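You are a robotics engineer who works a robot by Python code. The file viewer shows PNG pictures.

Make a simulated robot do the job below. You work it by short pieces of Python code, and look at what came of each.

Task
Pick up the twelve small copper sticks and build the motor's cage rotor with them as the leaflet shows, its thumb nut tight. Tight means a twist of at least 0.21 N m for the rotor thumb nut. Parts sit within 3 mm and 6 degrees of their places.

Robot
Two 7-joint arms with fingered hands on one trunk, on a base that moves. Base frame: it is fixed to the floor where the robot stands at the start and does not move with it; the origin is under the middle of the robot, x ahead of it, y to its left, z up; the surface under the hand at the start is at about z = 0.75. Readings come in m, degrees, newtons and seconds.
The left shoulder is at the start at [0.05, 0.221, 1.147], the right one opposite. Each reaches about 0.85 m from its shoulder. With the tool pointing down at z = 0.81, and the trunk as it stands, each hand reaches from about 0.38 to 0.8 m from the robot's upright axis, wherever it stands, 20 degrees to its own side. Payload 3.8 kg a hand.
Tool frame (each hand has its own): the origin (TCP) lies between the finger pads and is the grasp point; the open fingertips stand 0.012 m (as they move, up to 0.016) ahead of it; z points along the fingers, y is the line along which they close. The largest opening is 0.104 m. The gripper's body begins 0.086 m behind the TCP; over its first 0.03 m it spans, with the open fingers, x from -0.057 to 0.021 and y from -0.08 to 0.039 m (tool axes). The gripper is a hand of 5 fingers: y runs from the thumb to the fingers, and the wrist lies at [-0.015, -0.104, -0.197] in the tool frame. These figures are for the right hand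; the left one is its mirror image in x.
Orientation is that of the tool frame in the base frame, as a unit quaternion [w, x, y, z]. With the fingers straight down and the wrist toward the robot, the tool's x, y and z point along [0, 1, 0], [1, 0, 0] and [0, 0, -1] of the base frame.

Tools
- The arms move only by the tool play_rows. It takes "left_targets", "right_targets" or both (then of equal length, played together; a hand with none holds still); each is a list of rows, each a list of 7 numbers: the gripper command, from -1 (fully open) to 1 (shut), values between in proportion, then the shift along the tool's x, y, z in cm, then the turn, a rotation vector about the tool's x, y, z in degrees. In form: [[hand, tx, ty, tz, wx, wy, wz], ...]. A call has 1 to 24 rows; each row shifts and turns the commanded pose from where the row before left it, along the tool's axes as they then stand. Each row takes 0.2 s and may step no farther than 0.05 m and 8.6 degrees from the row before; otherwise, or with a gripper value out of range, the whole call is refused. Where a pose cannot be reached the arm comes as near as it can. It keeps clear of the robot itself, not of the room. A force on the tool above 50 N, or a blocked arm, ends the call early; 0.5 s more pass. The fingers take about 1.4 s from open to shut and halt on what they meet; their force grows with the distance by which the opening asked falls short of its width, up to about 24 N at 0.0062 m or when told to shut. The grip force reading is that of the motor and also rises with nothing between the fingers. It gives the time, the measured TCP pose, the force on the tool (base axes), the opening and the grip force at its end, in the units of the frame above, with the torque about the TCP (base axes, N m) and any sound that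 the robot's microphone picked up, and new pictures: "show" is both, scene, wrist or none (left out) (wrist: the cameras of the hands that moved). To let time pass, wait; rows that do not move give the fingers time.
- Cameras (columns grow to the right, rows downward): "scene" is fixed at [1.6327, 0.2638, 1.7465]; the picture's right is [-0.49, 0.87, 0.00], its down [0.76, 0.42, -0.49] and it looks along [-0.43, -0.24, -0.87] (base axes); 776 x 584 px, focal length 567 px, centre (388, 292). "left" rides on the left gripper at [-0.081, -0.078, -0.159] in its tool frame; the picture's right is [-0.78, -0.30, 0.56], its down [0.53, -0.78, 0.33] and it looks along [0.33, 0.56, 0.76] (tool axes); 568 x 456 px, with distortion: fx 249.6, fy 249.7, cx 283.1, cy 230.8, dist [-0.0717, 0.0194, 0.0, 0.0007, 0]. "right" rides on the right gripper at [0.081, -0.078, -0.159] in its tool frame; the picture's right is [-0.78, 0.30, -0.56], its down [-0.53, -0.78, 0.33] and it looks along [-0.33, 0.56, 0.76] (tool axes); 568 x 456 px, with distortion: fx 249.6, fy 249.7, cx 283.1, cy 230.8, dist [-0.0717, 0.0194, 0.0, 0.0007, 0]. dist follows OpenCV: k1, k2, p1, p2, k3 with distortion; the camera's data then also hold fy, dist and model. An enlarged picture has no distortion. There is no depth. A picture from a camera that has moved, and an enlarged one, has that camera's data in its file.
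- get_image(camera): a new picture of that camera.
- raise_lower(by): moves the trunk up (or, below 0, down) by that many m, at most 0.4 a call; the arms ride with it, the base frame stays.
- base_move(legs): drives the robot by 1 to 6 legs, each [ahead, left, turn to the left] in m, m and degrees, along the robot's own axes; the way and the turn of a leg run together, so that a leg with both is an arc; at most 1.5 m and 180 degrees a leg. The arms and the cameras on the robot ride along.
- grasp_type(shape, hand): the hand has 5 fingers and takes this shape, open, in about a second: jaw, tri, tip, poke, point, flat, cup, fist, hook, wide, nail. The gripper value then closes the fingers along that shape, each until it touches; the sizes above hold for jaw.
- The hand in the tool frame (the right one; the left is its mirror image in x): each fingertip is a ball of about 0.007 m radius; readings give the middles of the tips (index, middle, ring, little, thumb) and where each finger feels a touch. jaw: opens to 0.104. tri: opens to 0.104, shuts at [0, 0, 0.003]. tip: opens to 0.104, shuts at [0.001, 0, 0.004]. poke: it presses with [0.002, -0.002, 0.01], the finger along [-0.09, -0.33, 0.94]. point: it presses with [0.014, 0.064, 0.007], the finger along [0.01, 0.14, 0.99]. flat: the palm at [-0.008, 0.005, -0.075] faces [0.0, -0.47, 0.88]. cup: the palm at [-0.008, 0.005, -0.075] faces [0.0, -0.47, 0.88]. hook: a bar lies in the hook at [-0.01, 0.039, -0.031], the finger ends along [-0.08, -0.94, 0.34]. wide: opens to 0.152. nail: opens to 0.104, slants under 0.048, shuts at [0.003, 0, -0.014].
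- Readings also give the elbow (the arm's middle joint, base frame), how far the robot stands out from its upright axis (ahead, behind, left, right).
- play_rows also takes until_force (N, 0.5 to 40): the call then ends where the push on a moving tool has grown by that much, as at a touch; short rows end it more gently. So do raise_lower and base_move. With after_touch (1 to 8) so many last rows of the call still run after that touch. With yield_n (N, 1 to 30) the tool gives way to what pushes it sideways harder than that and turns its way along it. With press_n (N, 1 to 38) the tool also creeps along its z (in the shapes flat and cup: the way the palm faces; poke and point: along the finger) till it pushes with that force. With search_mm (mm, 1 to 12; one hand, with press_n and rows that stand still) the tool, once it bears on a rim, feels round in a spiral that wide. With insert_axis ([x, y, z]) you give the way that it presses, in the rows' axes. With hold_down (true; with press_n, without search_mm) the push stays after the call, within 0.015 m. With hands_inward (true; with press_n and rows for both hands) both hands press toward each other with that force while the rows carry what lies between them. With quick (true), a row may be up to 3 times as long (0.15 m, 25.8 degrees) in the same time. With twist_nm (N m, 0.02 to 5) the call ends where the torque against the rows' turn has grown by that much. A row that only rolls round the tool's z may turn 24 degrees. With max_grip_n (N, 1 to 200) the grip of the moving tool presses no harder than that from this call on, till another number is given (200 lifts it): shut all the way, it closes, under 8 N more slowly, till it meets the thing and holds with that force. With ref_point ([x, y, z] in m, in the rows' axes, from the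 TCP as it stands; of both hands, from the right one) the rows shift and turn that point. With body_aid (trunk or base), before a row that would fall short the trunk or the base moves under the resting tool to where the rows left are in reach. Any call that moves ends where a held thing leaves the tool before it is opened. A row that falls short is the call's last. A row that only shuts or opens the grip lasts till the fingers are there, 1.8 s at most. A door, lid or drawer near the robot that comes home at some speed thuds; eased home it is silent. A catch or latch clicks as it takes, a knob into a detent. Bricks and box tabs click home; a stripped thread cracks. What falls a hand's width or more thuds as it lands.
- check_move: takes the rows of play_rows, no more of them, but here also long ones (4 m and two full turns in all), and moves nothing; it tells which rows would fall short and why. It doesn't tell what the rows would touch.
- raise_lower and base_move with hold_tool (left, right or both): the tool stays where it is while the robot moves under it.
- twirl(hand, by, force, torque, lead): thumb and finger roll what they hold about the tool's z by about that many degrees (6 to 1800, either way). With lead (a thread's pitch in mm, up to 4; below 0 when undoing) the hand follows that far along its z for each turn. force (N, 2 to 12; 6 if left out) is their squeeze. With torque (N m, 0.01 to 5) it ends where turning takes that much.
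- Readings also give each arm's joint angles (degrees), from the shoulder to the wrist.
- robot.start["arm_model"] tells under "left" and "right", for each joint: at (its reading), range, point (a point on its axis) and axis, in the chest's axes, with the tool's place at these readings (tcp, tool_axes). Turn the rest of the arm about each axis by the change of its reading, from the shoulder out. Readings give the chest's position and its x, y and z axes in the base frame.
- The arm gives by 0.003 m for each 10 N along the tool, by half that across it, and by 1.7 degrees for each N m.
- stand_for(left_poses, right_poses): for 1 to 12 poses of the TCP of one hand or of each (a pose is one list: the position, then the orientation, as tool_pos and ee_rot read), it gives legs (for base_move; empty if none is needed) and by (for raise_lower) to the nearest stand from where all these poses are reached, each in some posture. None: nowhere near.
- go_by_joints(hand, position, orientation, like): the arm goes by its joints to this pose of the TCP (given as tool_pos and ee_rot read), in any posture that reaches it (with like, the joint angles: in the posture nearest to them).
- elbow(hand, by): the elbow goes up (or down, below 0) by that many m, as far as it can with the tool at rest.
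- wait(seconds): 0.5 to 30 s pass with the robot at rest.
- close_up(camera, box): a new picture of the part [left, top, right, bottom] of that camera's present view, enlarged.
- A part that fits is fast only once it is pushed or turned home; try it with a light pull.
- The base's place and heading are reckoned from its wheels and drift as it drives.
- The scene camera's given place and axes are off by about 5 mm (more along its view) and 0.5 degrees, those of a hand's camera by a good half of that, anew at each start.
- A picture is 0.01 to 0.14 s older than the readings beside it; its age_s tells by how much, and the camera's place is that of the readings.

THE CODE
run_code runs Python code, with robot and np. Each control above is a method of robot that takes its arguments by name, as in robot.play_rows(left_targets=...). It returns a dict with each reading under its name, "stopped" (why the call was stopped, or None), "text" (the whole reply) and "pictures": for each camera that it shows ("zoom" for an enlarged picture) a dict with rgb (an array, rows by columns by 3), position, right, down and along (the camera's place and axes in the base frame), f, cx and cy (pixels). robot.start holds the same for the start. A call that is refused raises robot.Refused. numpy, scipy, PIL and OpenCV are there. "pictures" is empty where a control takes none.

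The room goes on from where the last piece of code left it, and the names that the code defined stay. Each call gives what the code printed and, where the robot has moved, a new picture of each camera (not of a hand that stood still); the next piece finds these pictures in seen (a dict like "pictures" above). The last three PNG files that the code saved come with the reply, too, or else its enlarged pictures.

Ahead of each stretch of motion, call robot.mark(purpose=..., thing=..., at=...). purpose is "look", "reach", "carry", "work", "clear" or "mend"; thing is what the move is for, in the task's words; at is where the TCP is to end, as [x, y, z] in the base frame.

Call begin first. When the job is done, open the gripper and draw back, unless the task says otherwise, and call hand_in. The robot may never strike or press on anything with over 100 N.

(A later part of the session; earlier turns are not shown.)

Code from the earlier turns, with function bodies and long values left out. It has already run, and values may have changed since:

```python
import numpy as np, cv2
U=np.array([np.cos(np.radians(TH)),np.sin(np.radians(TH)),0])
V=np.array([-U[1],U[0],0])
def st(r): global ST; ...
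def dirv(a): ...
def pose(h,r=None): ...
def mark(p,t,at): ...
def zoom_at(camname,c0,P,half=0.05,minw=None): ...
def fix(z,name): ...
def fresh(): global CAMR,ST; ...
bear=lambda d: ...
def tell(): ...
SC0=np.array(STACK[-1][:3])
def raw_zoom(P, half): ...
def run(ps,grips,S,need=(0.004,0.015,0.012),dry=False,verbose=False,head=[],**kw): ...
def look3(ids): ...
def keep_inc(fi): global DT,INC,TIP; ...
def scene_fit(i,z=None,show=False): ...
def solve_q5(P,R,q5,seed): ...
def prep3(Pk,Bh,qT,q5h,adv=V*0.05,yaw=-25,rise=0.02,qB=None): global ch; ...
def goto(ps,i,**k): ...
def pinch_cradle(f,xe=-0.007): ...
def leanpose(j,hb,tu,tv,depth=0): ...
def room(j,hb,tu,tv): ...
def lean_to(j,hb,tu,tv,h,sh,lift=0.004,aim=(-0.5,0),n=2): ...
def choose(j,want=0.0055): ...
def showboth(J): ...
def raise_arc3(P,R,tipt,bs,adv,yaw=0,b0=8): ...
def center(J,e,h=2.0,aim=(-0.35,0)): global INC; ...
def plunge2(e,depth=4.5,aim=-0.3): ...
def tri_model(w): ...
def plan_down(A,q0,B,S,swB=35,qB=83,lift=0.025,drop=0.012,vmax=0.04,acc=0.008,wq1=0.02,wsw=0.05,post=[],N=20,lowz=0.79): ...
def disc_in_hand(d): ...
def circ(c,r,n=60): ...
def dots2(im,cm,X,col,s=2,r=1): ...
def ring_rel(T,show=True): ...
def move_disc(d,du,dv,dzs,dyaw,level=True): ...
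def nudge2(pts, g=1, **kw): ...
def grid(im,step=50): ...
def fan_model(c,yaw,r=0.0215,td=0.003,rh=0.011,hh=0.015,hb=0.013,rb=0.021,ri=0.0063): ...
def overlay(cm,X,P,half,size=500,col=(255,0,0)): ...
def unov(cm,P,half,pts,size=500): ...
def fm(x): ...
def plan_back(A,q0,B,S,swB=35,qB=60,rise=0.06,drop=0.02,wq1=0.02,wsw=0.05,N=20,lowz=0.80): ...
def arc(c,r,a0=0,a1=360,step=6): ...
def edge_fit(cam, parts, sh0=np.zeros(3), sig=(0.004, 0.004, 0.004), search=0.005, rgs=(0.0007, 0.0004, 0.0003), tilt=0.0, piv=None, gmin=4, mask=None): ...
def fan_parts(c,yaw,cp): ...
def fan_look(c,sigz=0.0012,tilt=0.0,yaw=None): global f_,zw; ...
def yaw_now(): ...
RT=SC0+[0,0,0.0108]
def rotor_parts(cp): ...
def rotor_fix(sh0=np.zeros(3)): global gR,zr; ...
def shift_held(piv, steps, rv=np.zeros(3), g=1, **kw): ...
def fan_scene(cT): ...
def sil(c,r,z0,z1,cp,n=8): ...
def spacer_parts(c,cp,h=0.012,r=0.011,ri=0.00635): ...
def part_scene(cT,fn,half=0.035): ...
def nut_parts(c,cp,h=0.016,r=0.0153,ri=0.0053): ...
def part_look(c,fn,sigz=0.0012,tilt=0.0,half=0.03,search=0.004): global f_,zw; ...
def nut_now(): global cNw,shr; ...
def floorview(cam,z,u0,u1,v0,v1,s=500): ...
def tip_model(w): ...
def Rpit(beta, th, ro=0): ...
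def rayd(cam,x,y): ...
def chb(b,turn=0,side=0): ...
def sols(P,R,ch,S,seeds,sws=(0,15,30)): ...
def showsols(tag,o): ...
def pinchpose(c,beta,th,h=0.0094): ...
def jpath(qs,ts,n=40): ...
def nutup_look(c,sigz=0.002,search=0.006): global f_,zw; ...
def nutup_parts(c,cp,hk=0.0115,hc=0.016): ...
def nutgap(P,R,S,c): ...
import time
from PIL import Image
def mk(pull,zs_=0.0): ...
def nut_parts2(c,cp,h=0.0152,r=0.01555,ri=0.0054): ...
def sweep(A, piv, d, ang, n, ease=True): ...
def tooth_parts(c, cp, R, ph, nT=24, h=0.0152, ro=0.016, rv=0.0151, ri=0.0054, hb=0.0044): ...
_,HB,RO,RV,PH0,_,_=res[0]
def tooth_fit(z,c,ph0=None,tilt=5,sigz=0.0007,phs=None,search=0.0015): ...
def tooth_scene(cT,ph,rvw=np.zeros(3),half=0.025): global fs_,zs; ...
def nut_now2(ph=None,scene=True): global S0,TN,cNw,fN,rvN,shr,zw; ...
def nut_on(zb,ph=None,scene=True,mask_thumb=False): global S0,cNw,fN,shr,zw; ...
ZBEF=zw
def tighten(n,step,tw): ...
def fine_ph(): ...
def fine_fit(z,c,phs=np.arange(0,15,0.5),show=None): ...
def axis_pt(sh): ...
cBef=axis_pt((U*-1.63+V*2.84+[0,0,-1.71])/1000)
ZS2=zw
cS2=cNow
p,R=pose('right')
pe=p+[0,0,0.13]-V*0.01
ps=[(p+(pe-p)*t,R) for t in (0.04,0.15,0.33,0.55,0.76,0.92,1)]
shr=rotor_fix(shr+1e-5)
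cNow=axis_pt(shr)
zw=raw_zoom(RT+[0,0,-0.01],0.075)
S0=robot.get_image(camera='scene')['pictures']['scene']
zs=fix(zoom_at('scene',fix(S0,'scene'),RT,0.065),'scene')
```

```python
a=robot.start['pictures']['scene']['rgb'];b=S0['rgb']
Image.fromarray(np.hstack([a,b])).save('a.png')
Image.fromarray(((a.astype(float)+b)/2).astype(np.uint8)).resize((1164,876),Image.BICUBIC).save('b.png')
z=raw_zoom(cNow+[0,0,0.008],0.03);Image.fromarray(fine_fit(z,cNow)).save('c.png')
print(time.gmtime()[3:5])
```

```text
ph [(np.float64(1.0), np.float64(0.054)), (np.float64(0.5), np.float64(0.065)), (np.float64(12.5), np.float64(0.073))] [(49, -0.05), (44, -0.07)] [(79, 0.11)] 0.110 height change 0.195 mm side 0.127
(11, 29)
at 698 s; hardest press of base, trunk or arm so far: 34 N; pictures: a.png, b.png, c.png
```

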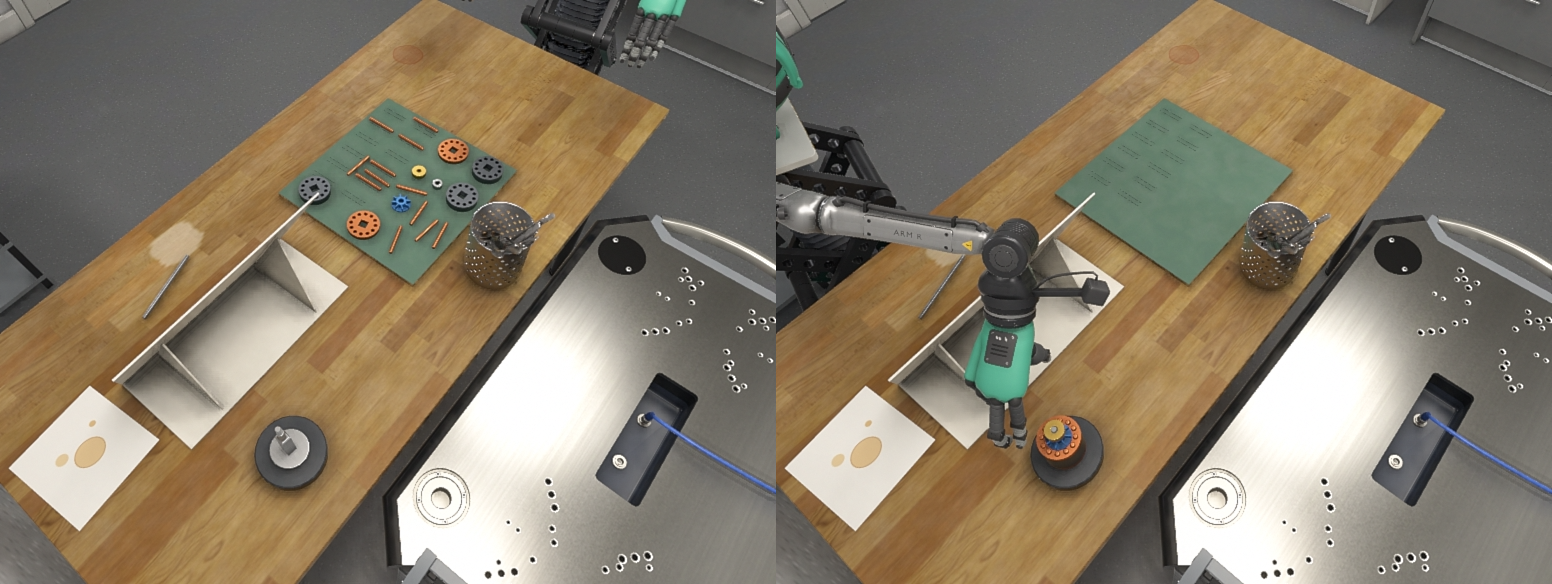

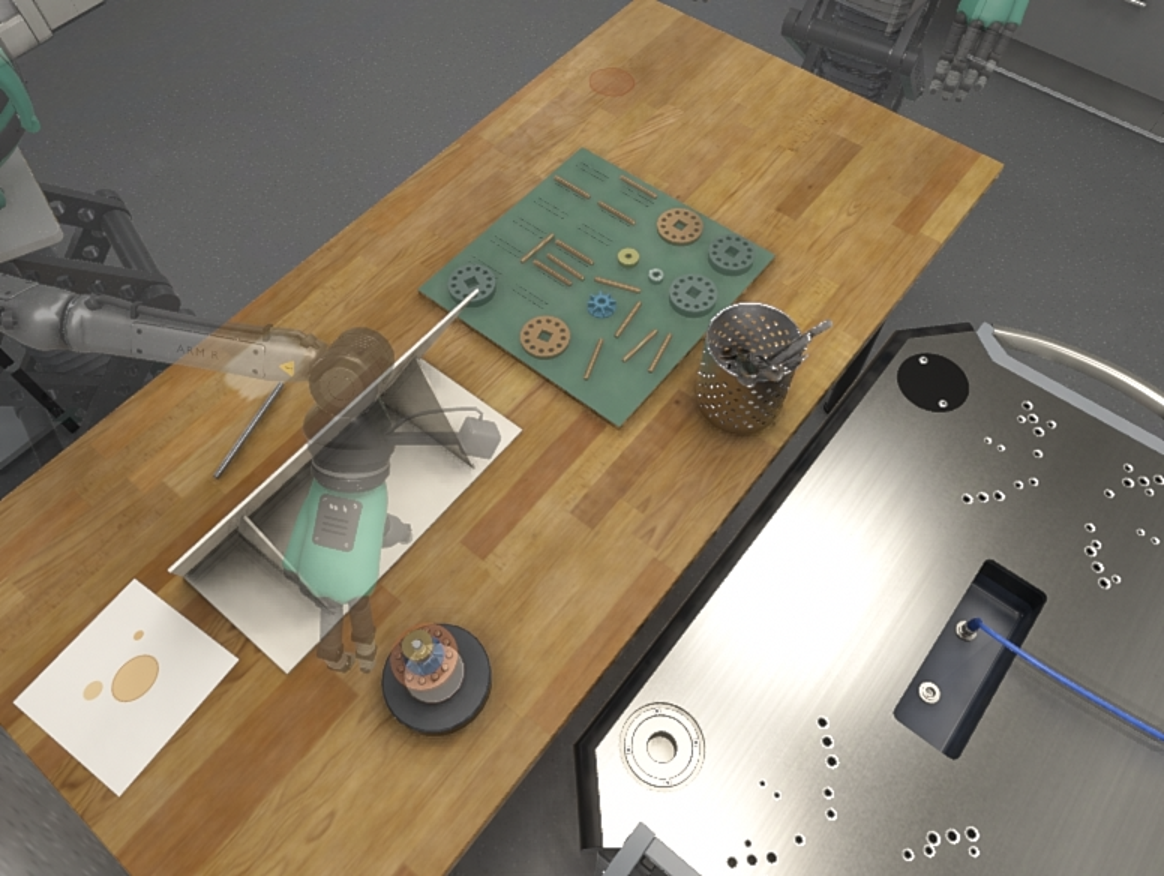

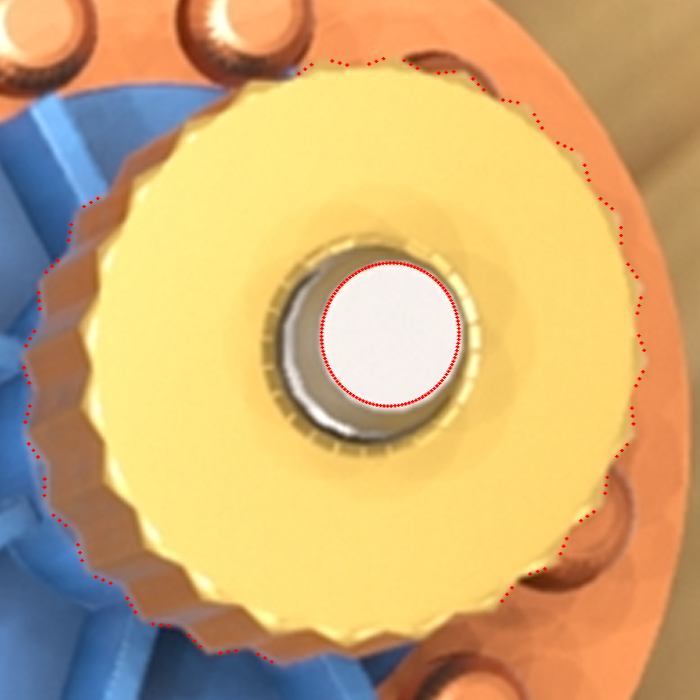

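Request:
hand_in()

```text
Handed in.
```

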